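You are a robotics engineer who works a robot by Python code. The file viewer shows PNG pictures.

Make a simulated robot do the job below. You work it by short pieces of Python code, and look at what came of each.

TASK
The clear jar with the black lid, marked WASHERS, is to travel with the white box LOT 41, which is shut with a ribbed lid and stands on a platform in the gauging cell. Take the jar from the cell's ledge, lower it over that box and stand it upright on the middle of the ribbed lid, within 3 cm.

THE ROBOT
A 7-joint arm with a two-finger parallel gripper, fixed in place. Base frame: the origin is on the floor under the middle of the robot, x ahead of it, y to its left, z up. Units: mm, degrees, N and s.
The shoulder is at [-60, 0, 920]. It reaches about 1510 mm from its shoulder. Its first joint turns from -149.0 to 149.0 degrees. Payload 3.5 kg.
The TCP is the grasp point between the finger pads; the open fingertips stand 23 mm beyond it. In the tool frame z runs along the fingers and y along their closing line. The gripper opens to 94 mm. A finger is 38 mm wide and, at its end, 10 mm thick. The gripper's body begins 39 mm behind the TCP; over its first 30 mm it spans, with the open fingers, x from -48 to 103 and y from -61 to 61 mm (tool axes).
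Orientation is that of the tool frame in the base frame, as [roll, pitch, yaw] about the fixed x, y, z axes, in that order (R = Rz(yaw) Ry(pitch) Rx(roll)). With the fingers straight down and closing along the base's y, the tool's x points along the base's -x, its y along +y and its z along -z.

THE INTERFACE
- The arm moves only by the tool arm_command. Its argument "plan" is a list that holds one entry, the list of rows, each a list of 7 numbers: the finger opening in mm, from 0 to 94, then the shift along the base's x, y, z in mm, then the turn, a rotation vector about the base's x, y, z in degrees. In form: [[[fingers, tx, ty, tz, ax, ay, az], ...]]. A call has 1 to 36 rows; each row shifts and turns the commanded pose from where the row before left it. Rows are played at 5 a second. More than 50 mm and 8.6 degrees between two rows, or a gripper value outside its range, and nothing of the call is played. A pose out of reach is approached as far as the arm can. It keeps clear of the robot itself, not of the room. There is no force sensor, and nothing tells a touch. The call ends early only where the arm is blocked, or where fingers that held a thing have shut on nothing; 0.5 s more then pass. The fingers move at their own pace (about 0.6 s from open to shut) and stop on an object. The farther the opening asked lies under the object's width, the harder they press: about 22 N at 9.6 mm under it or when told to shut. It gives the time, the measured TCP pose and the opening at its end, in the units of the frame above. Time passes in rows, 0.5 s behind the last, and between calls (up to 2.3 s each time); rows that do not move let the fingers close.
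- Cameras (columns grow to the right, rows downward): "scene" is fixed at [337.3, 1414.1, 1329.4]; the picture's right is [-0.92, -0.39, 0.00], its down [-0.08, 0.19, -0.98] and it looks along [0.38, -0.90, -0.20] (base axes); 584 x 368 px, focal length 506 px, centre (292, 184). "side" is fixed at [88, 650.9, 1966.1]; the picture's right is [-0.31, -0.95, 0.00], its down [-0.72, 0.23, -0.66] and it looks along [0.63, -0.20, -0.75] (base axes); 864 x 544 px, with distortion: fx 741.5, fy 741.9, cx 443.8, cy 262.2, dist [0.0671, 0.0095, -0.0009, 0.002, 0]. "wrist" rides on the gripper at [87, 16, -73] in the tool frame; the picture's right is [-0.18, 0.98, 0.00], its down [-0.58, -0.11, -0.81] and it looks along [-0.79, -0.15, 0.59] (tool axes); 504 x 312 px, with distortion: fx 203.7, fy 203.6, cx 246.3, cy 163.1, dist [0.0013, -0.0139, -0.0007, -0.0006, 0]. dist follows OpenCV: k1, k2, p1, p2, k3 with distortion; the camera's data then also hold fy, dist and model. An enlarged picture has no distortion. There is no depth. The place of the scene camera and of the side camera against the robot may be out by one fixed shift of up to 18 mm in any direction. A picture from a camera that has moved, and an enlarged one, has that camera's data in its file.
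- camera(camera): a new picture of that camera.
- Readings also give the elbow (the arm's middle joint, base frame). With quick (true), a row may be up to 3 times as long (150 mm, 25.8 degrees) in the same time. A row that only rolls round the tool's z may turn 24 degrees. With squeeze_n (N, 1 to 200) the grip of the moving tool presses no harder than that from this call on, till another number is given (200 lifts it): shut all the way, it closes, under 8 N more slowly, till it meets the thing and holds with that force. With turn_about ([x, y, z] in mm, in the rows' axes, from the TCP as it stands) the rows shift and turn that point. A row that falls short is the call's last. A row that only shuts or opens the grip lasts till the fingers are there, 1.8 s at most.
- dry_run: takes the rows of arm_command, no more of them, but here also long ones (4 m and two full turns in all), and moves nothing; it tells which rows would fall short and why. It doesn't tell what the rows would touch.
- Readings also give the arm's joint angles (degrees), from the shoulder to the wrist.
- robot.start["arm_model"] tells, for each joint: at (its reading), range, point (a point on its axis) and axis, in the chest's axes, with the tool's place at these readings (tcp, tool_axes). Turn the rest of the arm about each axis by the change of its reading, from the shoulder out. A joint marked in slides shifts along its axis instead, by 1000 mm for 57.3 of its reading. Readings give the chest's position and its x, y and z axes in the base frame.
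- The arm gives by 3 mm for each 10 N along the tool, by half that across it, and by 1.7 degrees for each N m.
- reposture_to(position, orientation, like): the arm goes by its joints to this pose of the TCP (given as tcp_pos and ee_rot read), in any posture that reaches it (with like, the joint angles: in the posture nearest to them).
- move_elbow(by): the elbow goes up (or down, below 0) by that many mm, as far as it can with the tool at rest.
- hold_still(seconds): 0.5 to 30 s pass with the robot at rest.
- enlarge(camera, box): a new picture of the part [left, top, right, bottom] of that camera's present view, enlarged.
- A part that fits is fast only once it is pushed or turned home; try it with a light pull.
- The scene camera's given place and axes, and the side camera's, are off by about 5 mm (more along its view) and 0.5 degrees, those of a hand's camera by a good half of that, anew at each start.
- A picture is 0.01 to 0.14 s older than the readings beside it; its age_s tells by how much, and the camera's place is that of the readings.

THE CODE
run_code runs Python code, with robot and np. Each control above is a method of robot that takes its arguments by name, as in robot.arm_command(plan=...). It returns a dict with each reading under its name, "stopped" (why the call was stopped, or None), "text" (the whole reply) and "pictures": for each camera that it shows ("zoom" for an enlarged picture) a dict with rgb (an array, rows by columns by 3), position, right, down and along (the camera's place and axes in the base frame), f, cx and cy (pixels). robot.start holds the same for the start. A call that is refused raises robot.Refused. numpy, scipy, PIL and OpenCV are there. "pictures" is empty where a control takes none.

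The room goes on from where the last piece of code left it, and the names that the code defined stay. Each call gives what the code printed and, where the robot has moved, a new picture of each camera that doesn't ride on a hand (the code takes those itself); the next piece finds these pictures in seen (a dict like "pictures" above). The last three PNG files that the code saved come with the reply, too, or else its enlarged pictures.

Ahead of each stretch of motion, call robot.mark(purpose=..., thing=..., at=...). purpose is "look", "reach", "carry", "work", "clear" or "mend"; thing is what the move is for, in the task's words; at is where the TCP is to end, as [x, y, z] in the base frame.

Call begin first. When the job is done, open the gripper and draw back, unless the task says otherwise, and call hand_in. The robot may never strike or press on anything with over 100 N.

Request:
begin()

```text
The code runs in /workdir/runs/start0.
time: 0.0
tcp_pos: [1051.2, 318.2, 1144.4]
ee_rot: [180.0, -0.1, -180.0]
opening: 94.0
joint angles: [-16.0, 109.0, 18.9, 20.1, 0.0, -109.0, 15.9]
elbow: [959.2, 293.7, 1286.0]
chest position: [-59.4, -0.2, 919.1]
chest axes: [[1.0, 0.0002, 0.0], [-0.0002, 1.0, -0.0007], [0.0, 0.0007, 1.0]]
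at 0 s; pictures: scene, side
```

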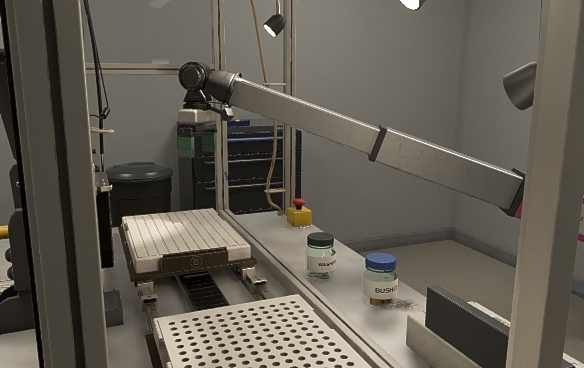

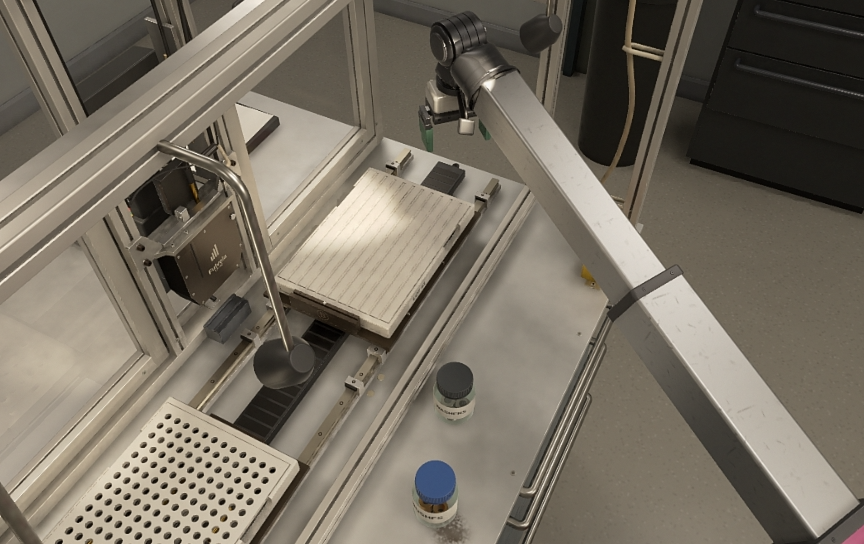

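```python
from PIL import Image
import cv2
for k,v in robot.start.items():
    if k!='pictures': print(k, v)
for k,p in robot.start['pictures'].items():
    print(k,{a:b for a,b in p.items() if a!='rgb'})
def save(p,n,s=1):
    im=Image.fromarray(p['rgb']); 
    if s!=1: im=im.resize((im.width*s,im.height*s),Image.LANCZOS)
    im.save(n)
w=robot.camera(camera='wrist'); print(w['text'])
W0=w['pictures']['wrist']; print({a:b for a,b in W0.items() if a!='rgb'})
save(W0,'w.png',2)
z1=robot.enlarge(camera='scene',box=[100,180,420,368])['pictures']['zoom']; save(z1,'z1.png')
z2=robot.enlarge(camera='side',box=[240,130,560,440])['pictures']['zoom']; save(z2,'z2.png')
print({a:b for a,b in z1.items() if a!='rgb'},z1['rgb'].shape)
```

```text
stopped None
text time: 0.0
tcp_pos: [1051.2, 318.2, 1144.4]
ee_rot: [180.0, -0.1, -180.0]
opening: 94.0
joint angles: [-16.0, 109.0, 18.9, 20.1, 0.0, -109.0, 15.9]
elbow: [959.2, 293.7, 1286.0]
chest position: [-59.4, -0.2, 919.1]
chest axes: [[1.0, 0.0002, 0.0], [-0.0002, 1.0, -0.0007], [0.0, 0.0007, 1.0]]
time 0.0
tcp_pos [1051.2, 318.2, 1144.4]
ee_rot [180.0, -0.1, -180.0]
opening 94.0
joint angles [-16.0, 109.0, 18.9, 20.1, 0.0, -109.0, 15.9]
elbow [959.2, 293.7, 1286.0]
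chest position [-59.4, -0.2, 919.1]
chest axes [[1.0, 0.0002, 0.0], [-0.0002, 1.0, -0.0007], [0.0, 0.0007, 1.0]]
arm_model {'at': [-15.96, 108.98, 18.93, 20.1, 0.0, -108.98, 15.95], 'range': [[-147.0, 147.0], [38.0, 138.0], [0.0, 23.0], [0.0, 23.0], [-164.0, 164.0], [-115.0, 115.0], [-172.0, 172.0]], 'point': [[0.0, -0.6, -129.1], [0.0, -0.7, 0.9], [682.2, 194.3, 245.1], [1019.4, 290.6, 365.8], [1019.4, 290.6, 365.8], [1110.3, 316.6, 398.3], [1110.3, 316.6, 333.3]], 'axis': [[0.0, 0.0007, -1.0], [0.275, -0.9615, -0.0007], [0.9092, 0.2598, 0.3254], [0.9092, 0.2598, 0.3254], [0.9092, 0.2598, 0.3254], [0.2749, -0.9615, -0.0007], [0.0, 0.0007, -1.0]], 'slides': [False, False, True, True, False, False, False], 'tcp': [1110.3, 316.7, 226.3], 'tool_axes': [[-1.0, -0.0002, 0.0], [-0.0002, 1.0, 0.0007], [0.0, 0.0007, -1.0]]}
scene {'position': array([ 337.3, 1414.1, 1329.4]), 'right': array([-0.9221, -0.387 ,  0.    ]), 'down': array([-0.078 ,  0.1858, -0.9795]), 'along': array([ 0.379 , -0.9032, -0.2015]), 'f': 505.5, 'cx': 292.0, 'cy': 184.0, 'age_s': 0.043}
wrist {'position': array([ 962.7,  335.4, 1215.6]), 'right': array([1.833e-01, 9.831e-01, 8.000e-04]), 'down': array([ 0.5803, -0.1089,  0.8071]), 'along': array([ 0.7935, -0.1476, -0.5903]), 'f': 203.7, 'cx': 246.3, 'cy': 163.1, 'fy': 203.6, 'dist': array([ 0.0013, -0.0139, -0.0007, -0.0006,  0.    ]), 'model': 'radial', 'age_s': 0.048}
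side {'position': array([  88. ,  650.9, 1966.1]), 'right': array([-0.3052, -0.9523,  0.    ]), 'down': array([-0.7162,  0.2296, -0.6591]), 'along': array([ 0.6276, -0.2012, -0.7521]), 'f': 741.5, 'cx': 443.8, 'cy': 262.2, 'fy': 741.9, 'dist': array([ 0.0671,  0.0095, -0.0009,  0.002 ,  0.    ]), 'model': 'radial', 'age_s': 0.041}
taken
{'position': array([ 962.7,  335.4, 1215.6]), 'right': array([1.833e-01, 9.831e-01, 8.000e-04]), 'down': array([ 0.5803, -0.1089,  0.8071]), 'along': array([ 0.7935, -0.1476, -0.5903]), 'f': 203.7, 'cx': 246.3, 'cy': 163.1, 'fy': 203.6, 'dist': array([ 0.0013, -0.0139, -0.0007, -0.0006,  0.    ]), 'model': 'radial', 'age_s': 0.048}
{'position': array([ 337.3, 1414.1, 1329.4]), 'right': array([-0.9221, -0.387 ,  0.    ]), 'down': array([-0.078 ,  0.1858, -0.9795]), 'along': array([ 0.379 , -0.9032, -0.2015]), 'f': 922.6, 'cx': 350.4, 'cy': 32.2, 'age_s': 0.043} (368, 584, 3)
at 0 s; pictures: w.png, z1.png, z2.png
```

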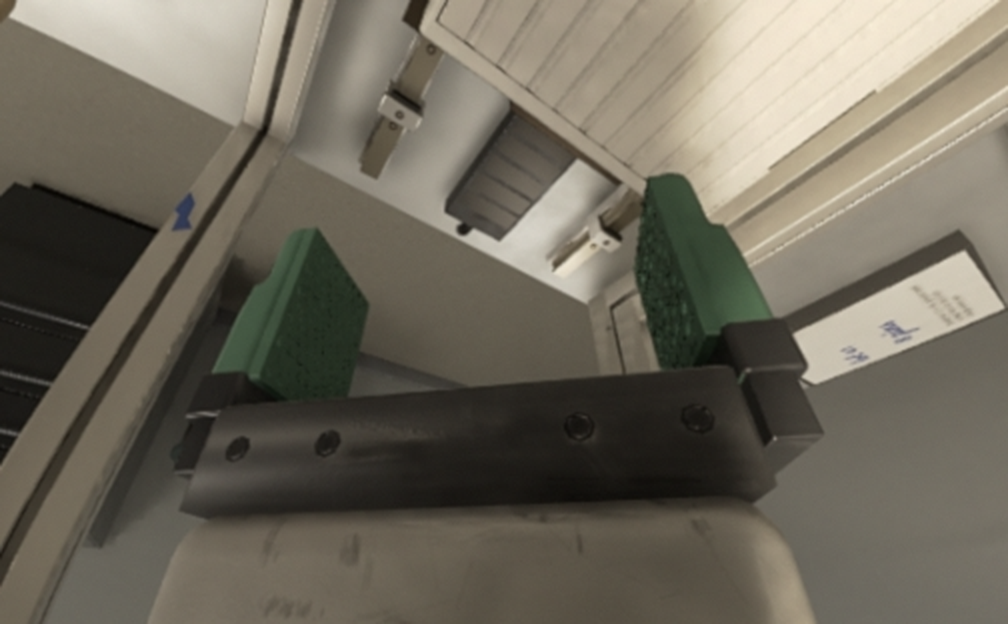

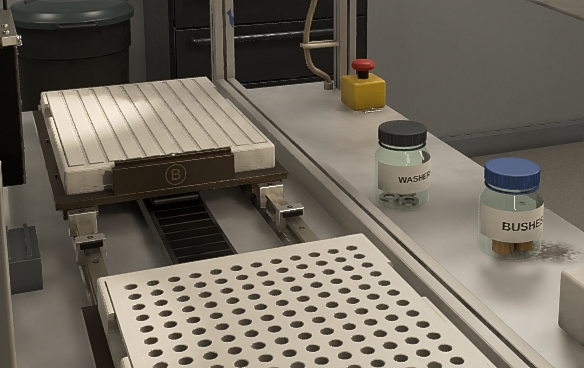

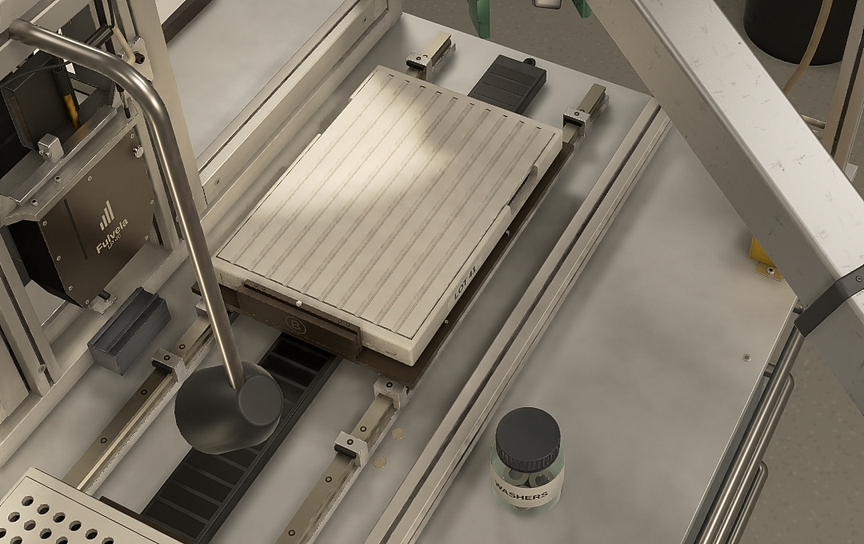

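```python
S0=robot.camera(camera='scene')['pictures']['scene']; save(S0,'s.png',2)
r=robot.camera(camera='side'); D0=r['pictures']['side']; save(D0,'d.png',2)
print(r['text'], r.keys())
z1=robot.enlarge(camera='scene',box=[60,0,360,190])['pictures']['zoom']; save(z1,'z1.png',2)
```

```text
taken dict_keys(['stopped', 'text', 'taken', 'pictures'])
at 0 s; pictures: s.png, d.png, z1.png
```

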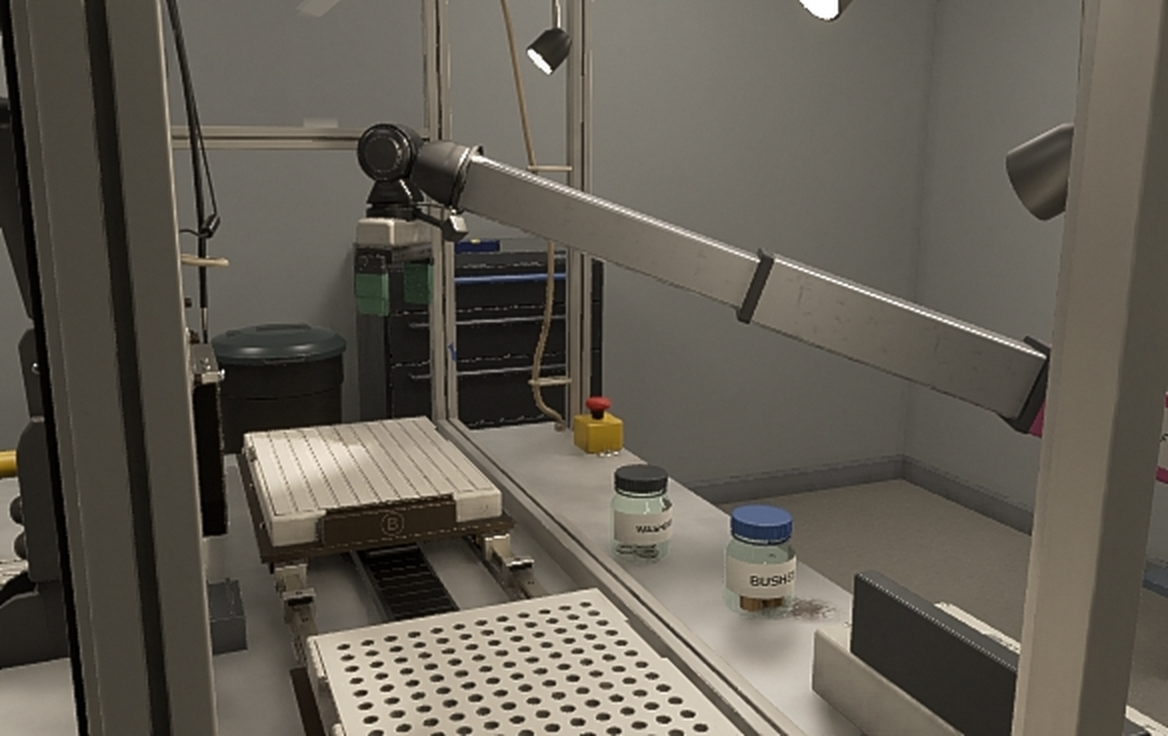

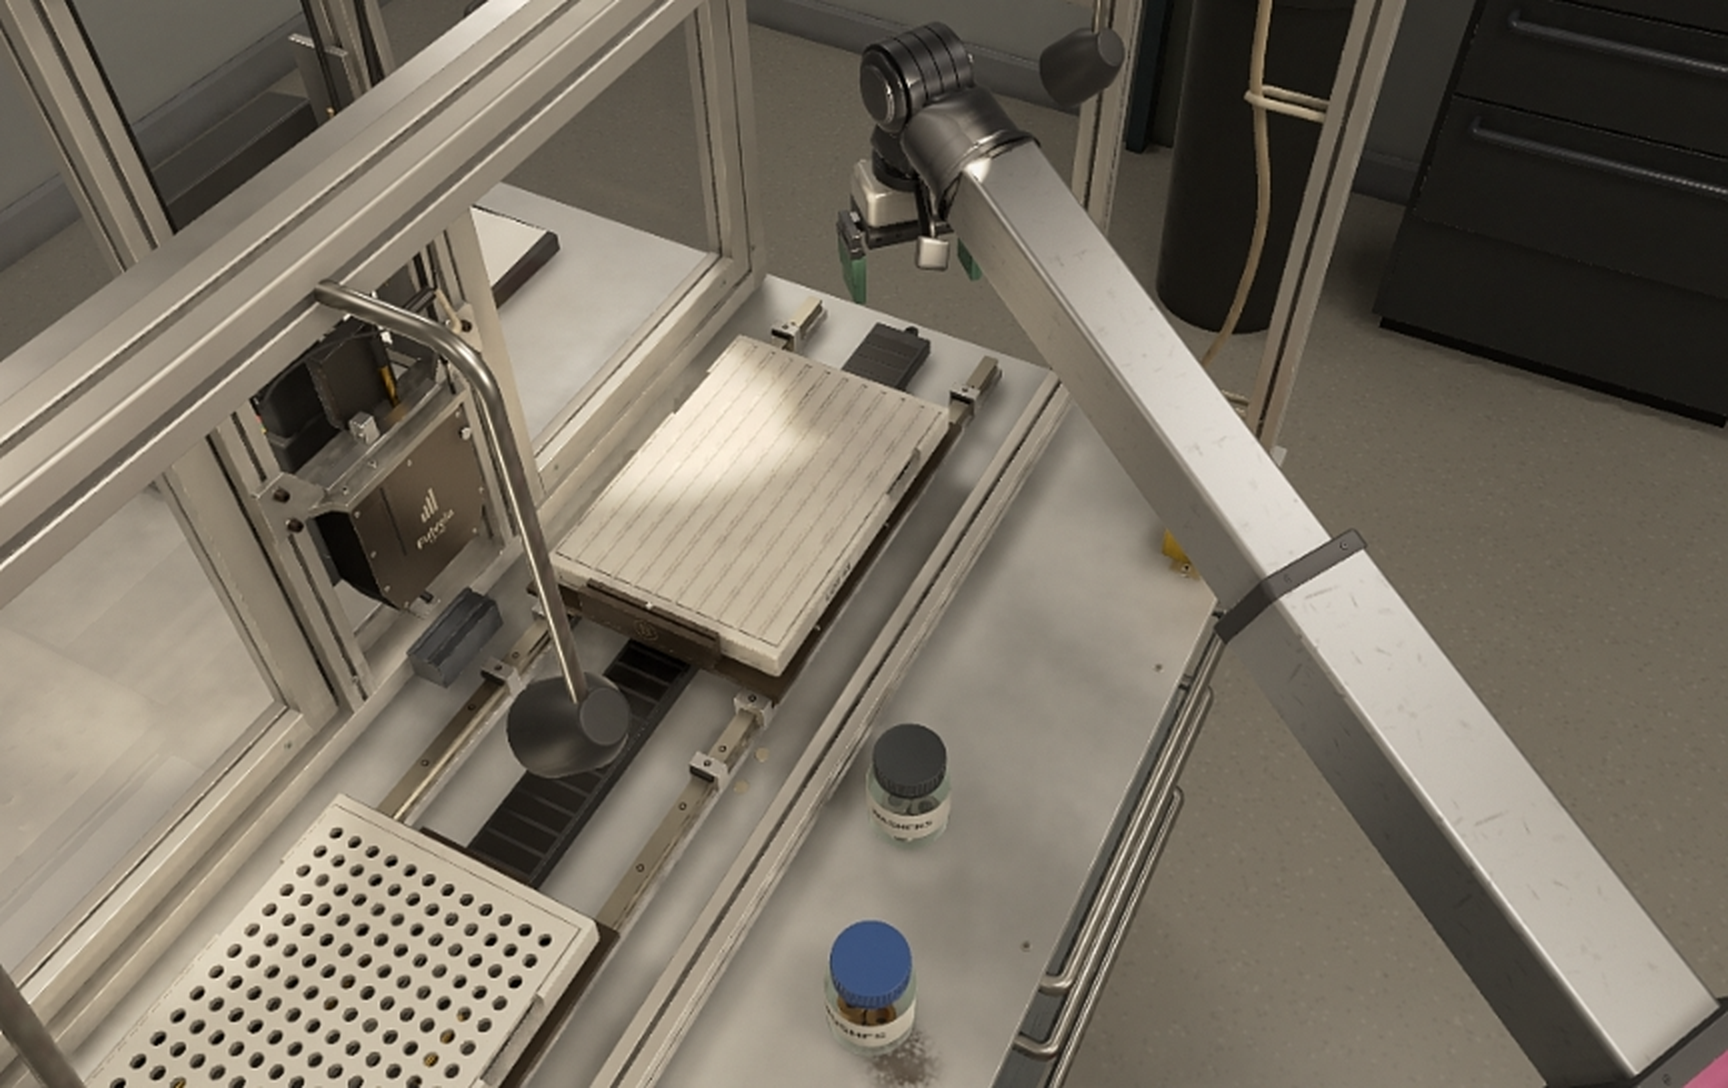

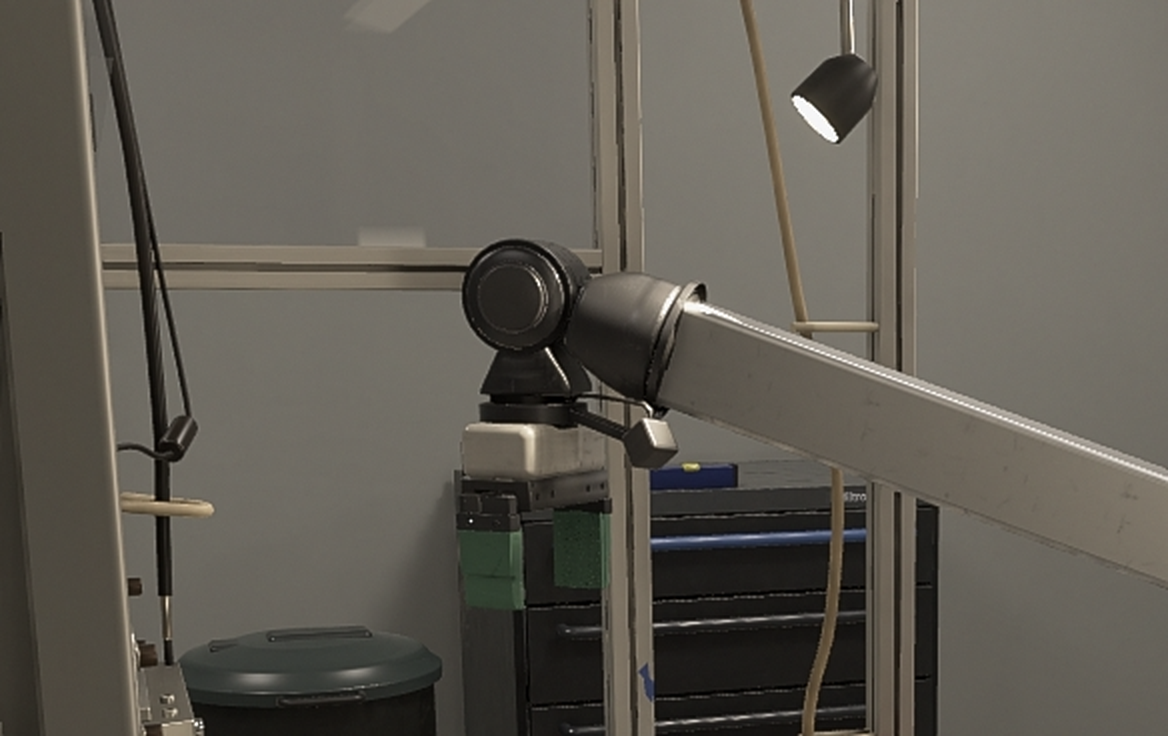

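```python
def ray(p,u,v):
    fy=p.get('fy',p['f'])
    if 'dist' in p and p.get('dist') is not None:
        K=np.array([[p['f'],0,p['cx']],[0,fy,p['cy']],[0,0,1]])
        x,y=cv2.undistortPoints(np.array([[[u,v]]],float),K,np.array(p['dist'],float))[0,0]
    else:
        x=(u-p['cx'])/p['f']; y=(v-p['cy'])/fy
    d=np.array(p['along'])+x*np.array(p['right'])+y*np.array(p['down'])
    return np.array(p['position'],float), d/np.linalg.norm(d)
def proj(p,X):
    X=np.array(X,float)-p['position']
    x,y,z=X@p['right'],X@p['down'],X@p['along']
    x/=z;y/=z
    if p.get('dist') is not None:
        k1,k2,p1,p2,k3=p['dist']; r2=x*x+y*y; c=1+k1*r2+k2*r2**2+k3*r2**3
        x,y=x*c+2*p1*x*y+p2*(r2+2*x*x), y*c+p1*(r2+2*y*y)+2*p2*x*y
    return np.array([p['cx']+p['f']*x,p['cy']+p.get('fy',p['f'])*y])
def tri(*rs):
    A=np.zeros((3,3));b=np.zeros(3)
    for o,d in rs:
        M=np.eye(3)-np.outer(d,d);A+=M;b+=M@o
    X=np.linalg.solve(A,b)
    return X,[round(float(np.linalg.norm(np.cross(X-o,d))),1) for o,d in rs]
def onz(r,z):
    o,d=r; return o+d*(z-o[2])/d[2]
def zoom(c,box,n=None,s=1):
    z=robot.enlarge(camera=c,box=box)['pictures']['zoom']
    if n: save(z,n,s)
    return z
np.set_printoptions(precision=1,suppress=True)
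JS=zoom('scene',[272,224,372,287],'js.png',2)
JD=zoom('side',[384,348,528,439],'jd.png')
print(JS['rgb'].shape,JD['rgb'].shape)
```

```text
(368, 584, 3) (544, 864, 3)
at 0 s; pictures: js.png, jd.png
```

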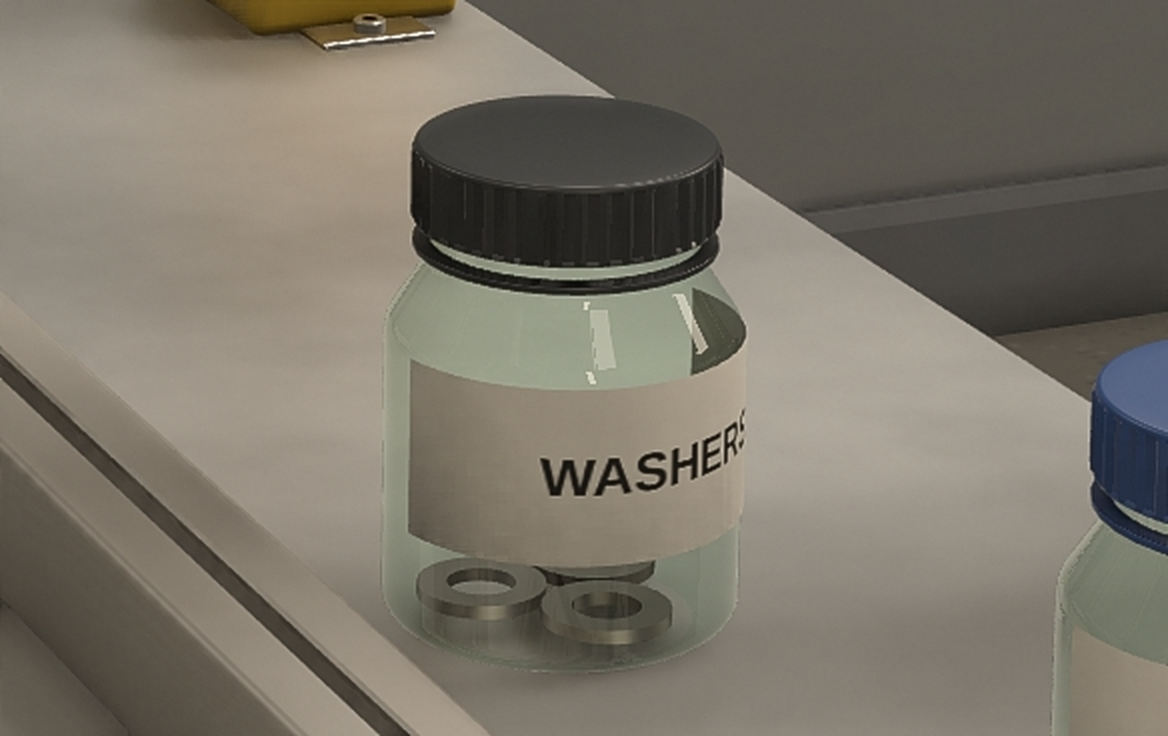

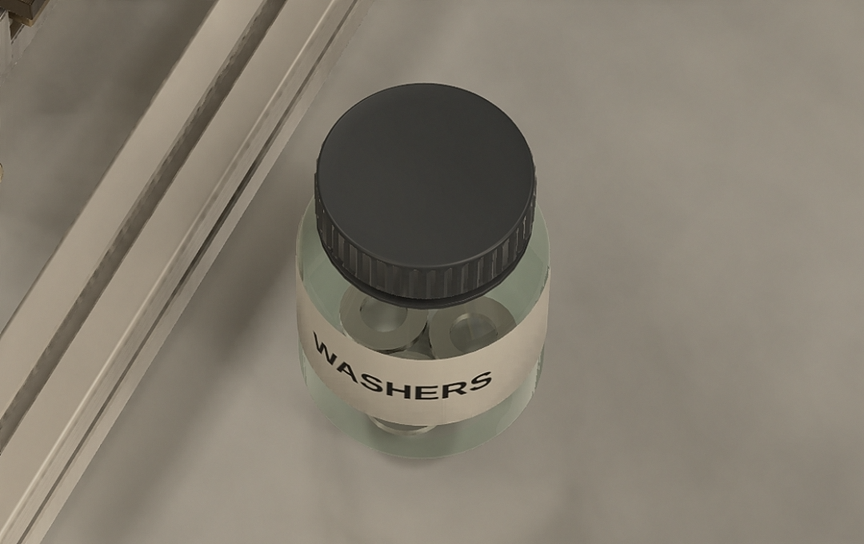

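```python
BS=zoom('scene',[110,195,270,296],'bs.png',2)
BD=zoom('side',[230,160,525,346],'bd.png',2)
print(BS['rgb'].shape,BD['rgb'].shape)
```

```text
(368, 584, 3) (544, 864, 3)
at 0 s; pictures: bs.png, bd.png
```

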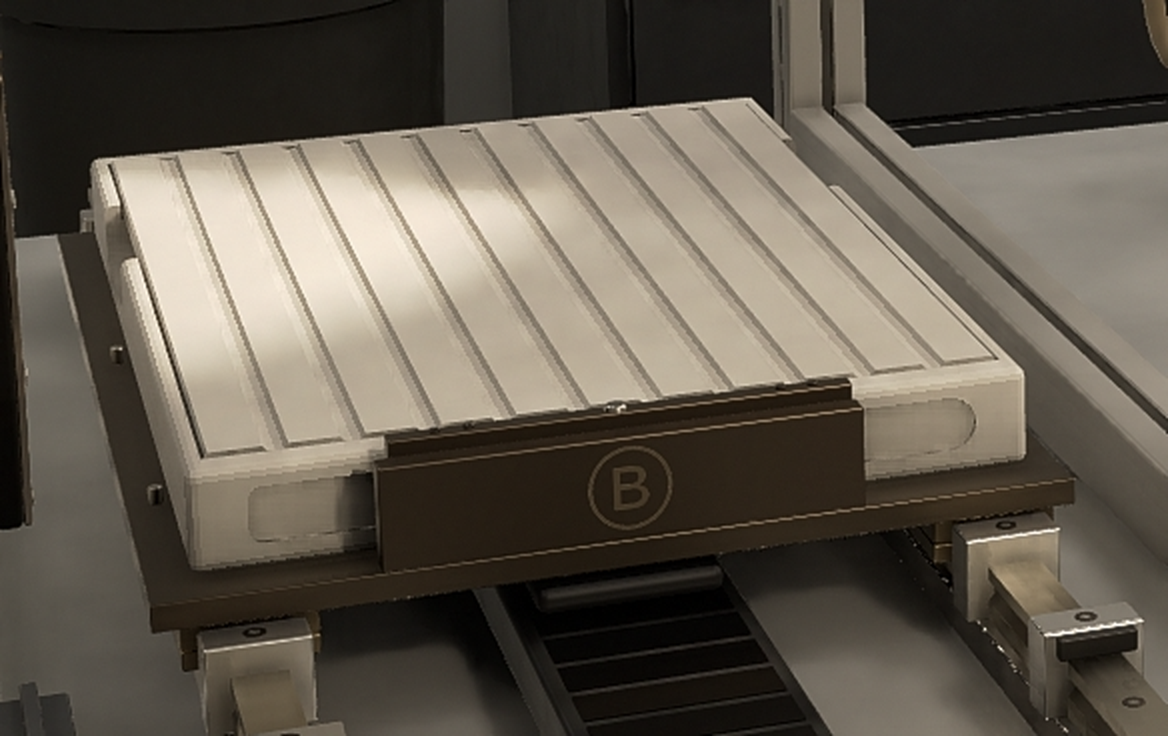

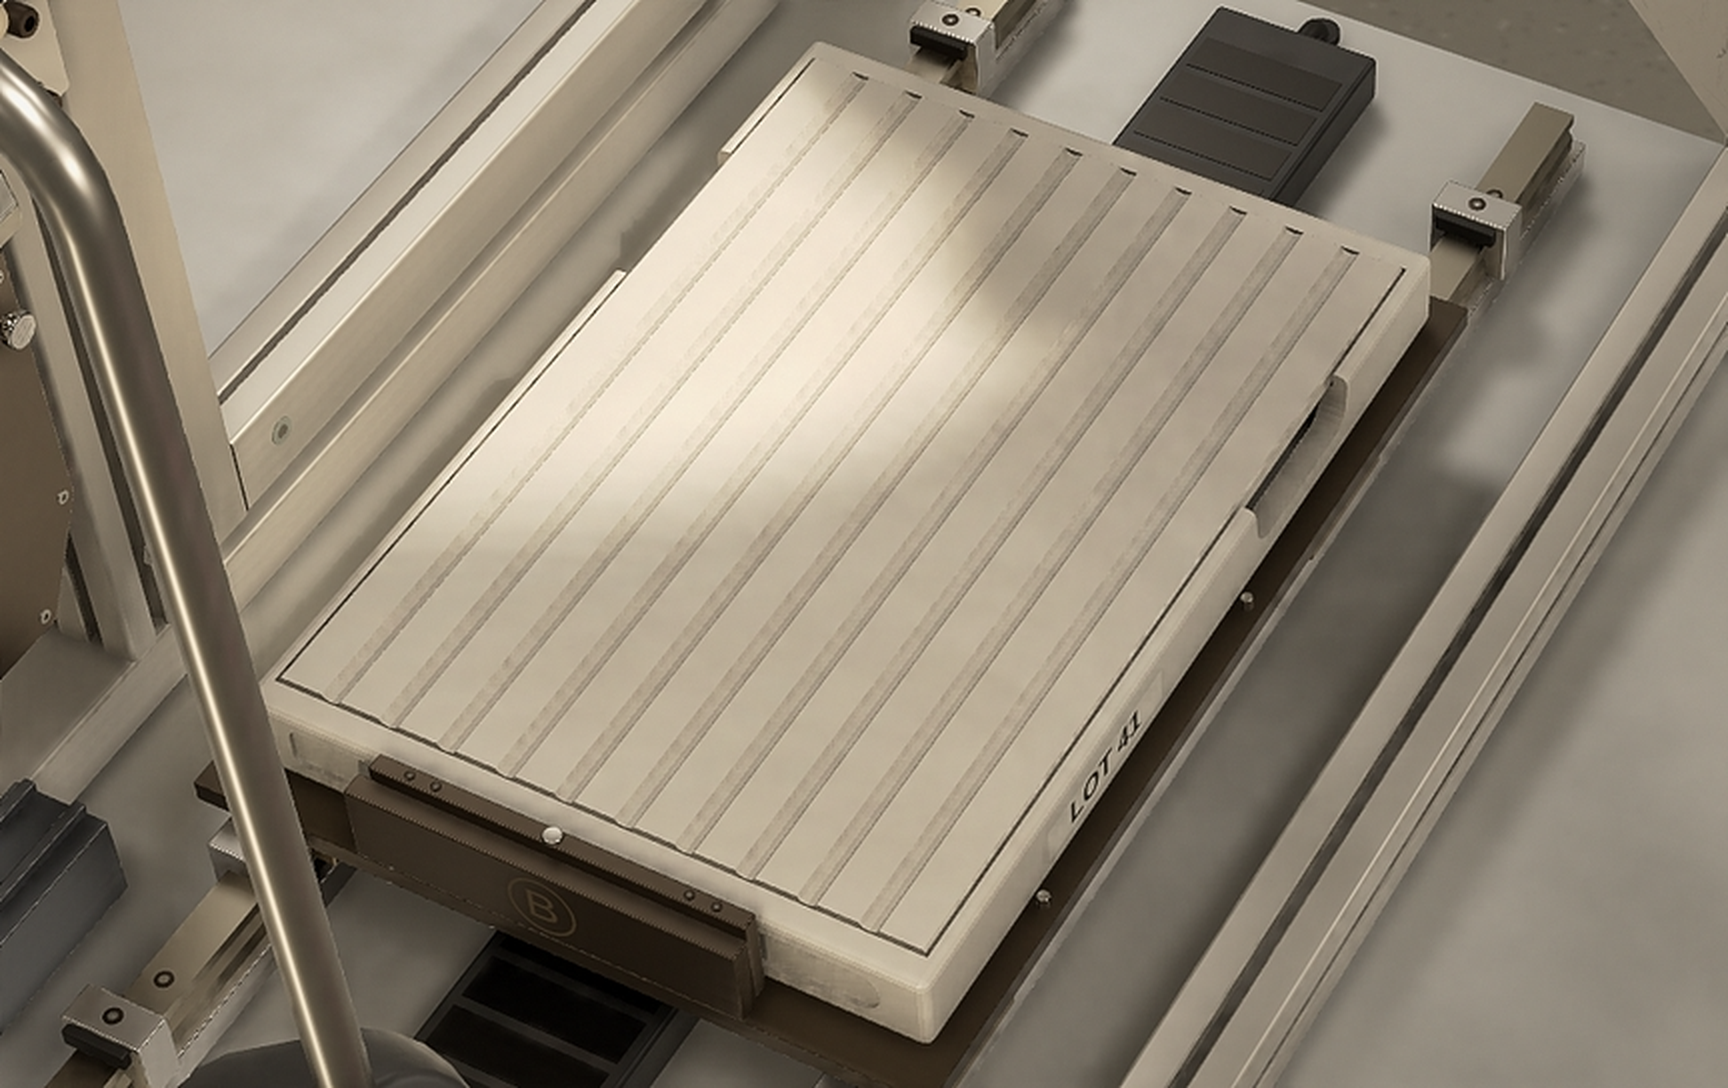

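```python
GS=zoom('scene',[150,103,250,166],'gs.png',2)
GD=zoom('side',[385,70,529,161],'gd.png',2)
from scipy.spatial.transform import Rotation as Rot
tcp=np.array(robot.start['tcp_pos']); R0=Rot.from_euler('xyz',robot.start['ee_rot'],degrees=True).as_matrix()
for sy in (1,-1):
  for sx in (1,-1):
    for yy in (47,57):
        X=tcp+R0@np.array([19*sx,yy*sy,23]); print(sx,sy*yy,X,proj(GS,X)*2,proj(GD,X)*2)
X=tcp+R0@np.array([87,16,-73]);print(proj(GS,X)*2,proj(GD,X)*2)
```

```text
1 47 [1032.2  365.2 1121.4] [551.8 732.3] [ 595.  1014.8]
1 57 [1032.2  375.2 1121.4] [525.4 739.6] [ 528.7 1028.8]
-1 47 [1070.2  365.2 1121.4] [401.1 721.2] [518.1 853.3]
-1 57 [1070.2  375.2 1121.4] [373.9 728.3] [452.9 866.7]
1 -47 [1032.2  271.2 1121.4] [782.6 668.8] [1208.5  885.9]
1 -57 [1032.2  261.2 1121.4] [805.5 662.5] [1272.8  872.4]
-1 -47 [1070.2  271.2 1121.4] [638.9 659.1] [1121.7  729. ]
-1 -57 [1070.2  261.2 1121.4] [662.5 652.9] [1184.9  716. ]
[892.7 277.2] [965.2 730.5]
at 0 s; pictures: gs.png, gd.png
```

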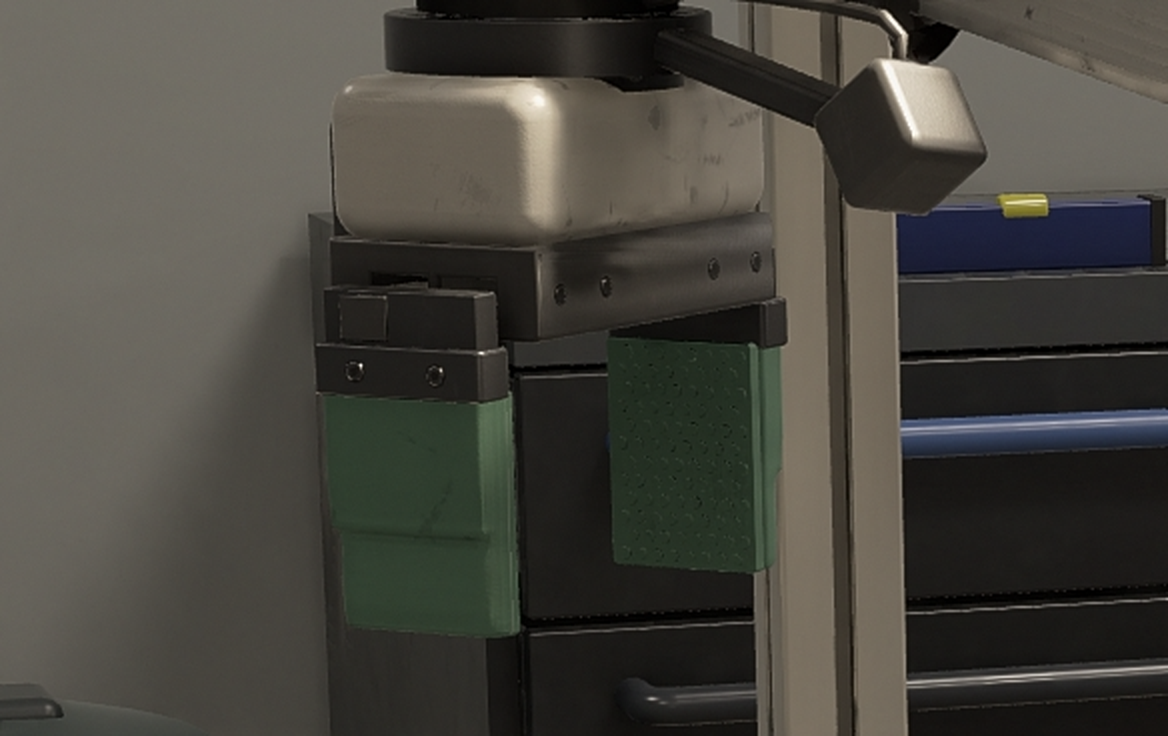

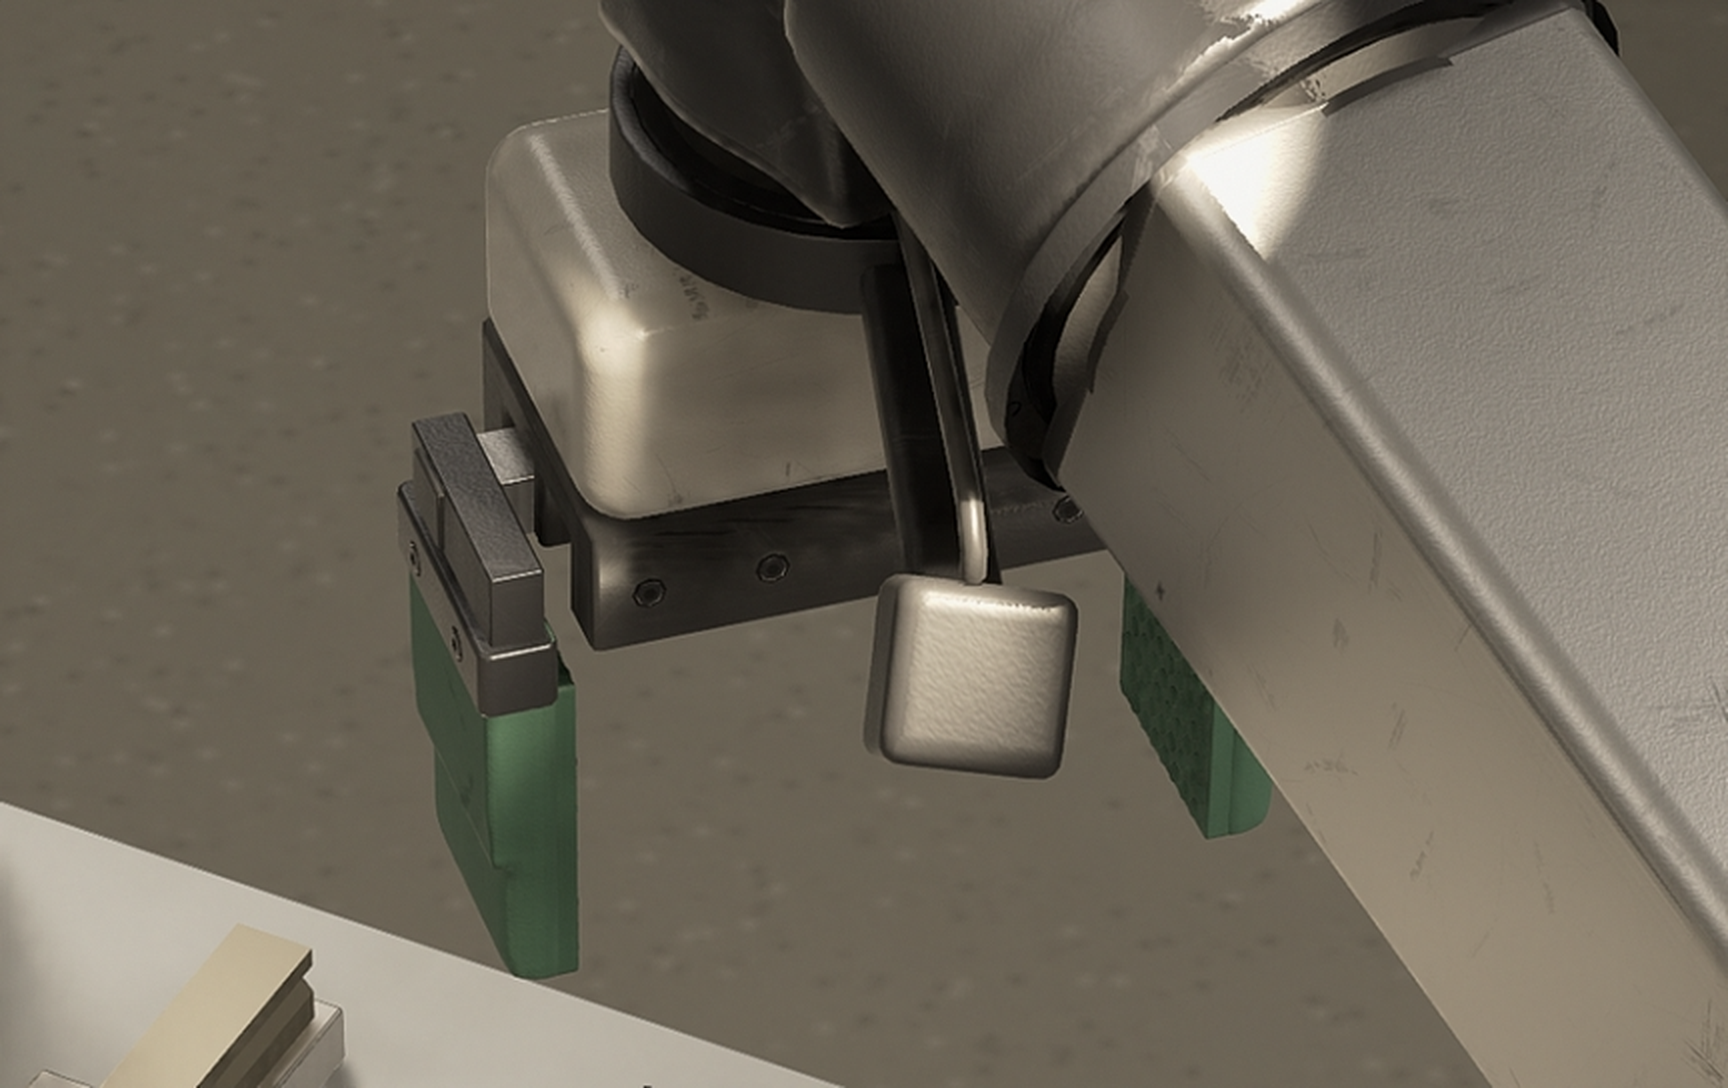

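```python
WZ=zoom('wrist',[160,0,400,149],'wz.png',3)
WZ2=zoom('wrist',[80,70,420,280],'wz2.png',3)
print(WZ['rgb'].shape)
BD2=zoom('side',[360,130,540,243],'bd2.png',2)
```

```text
(313, 504, 3)
at 0 s; pictures: wz.png, wz2.png, bd2.png
```

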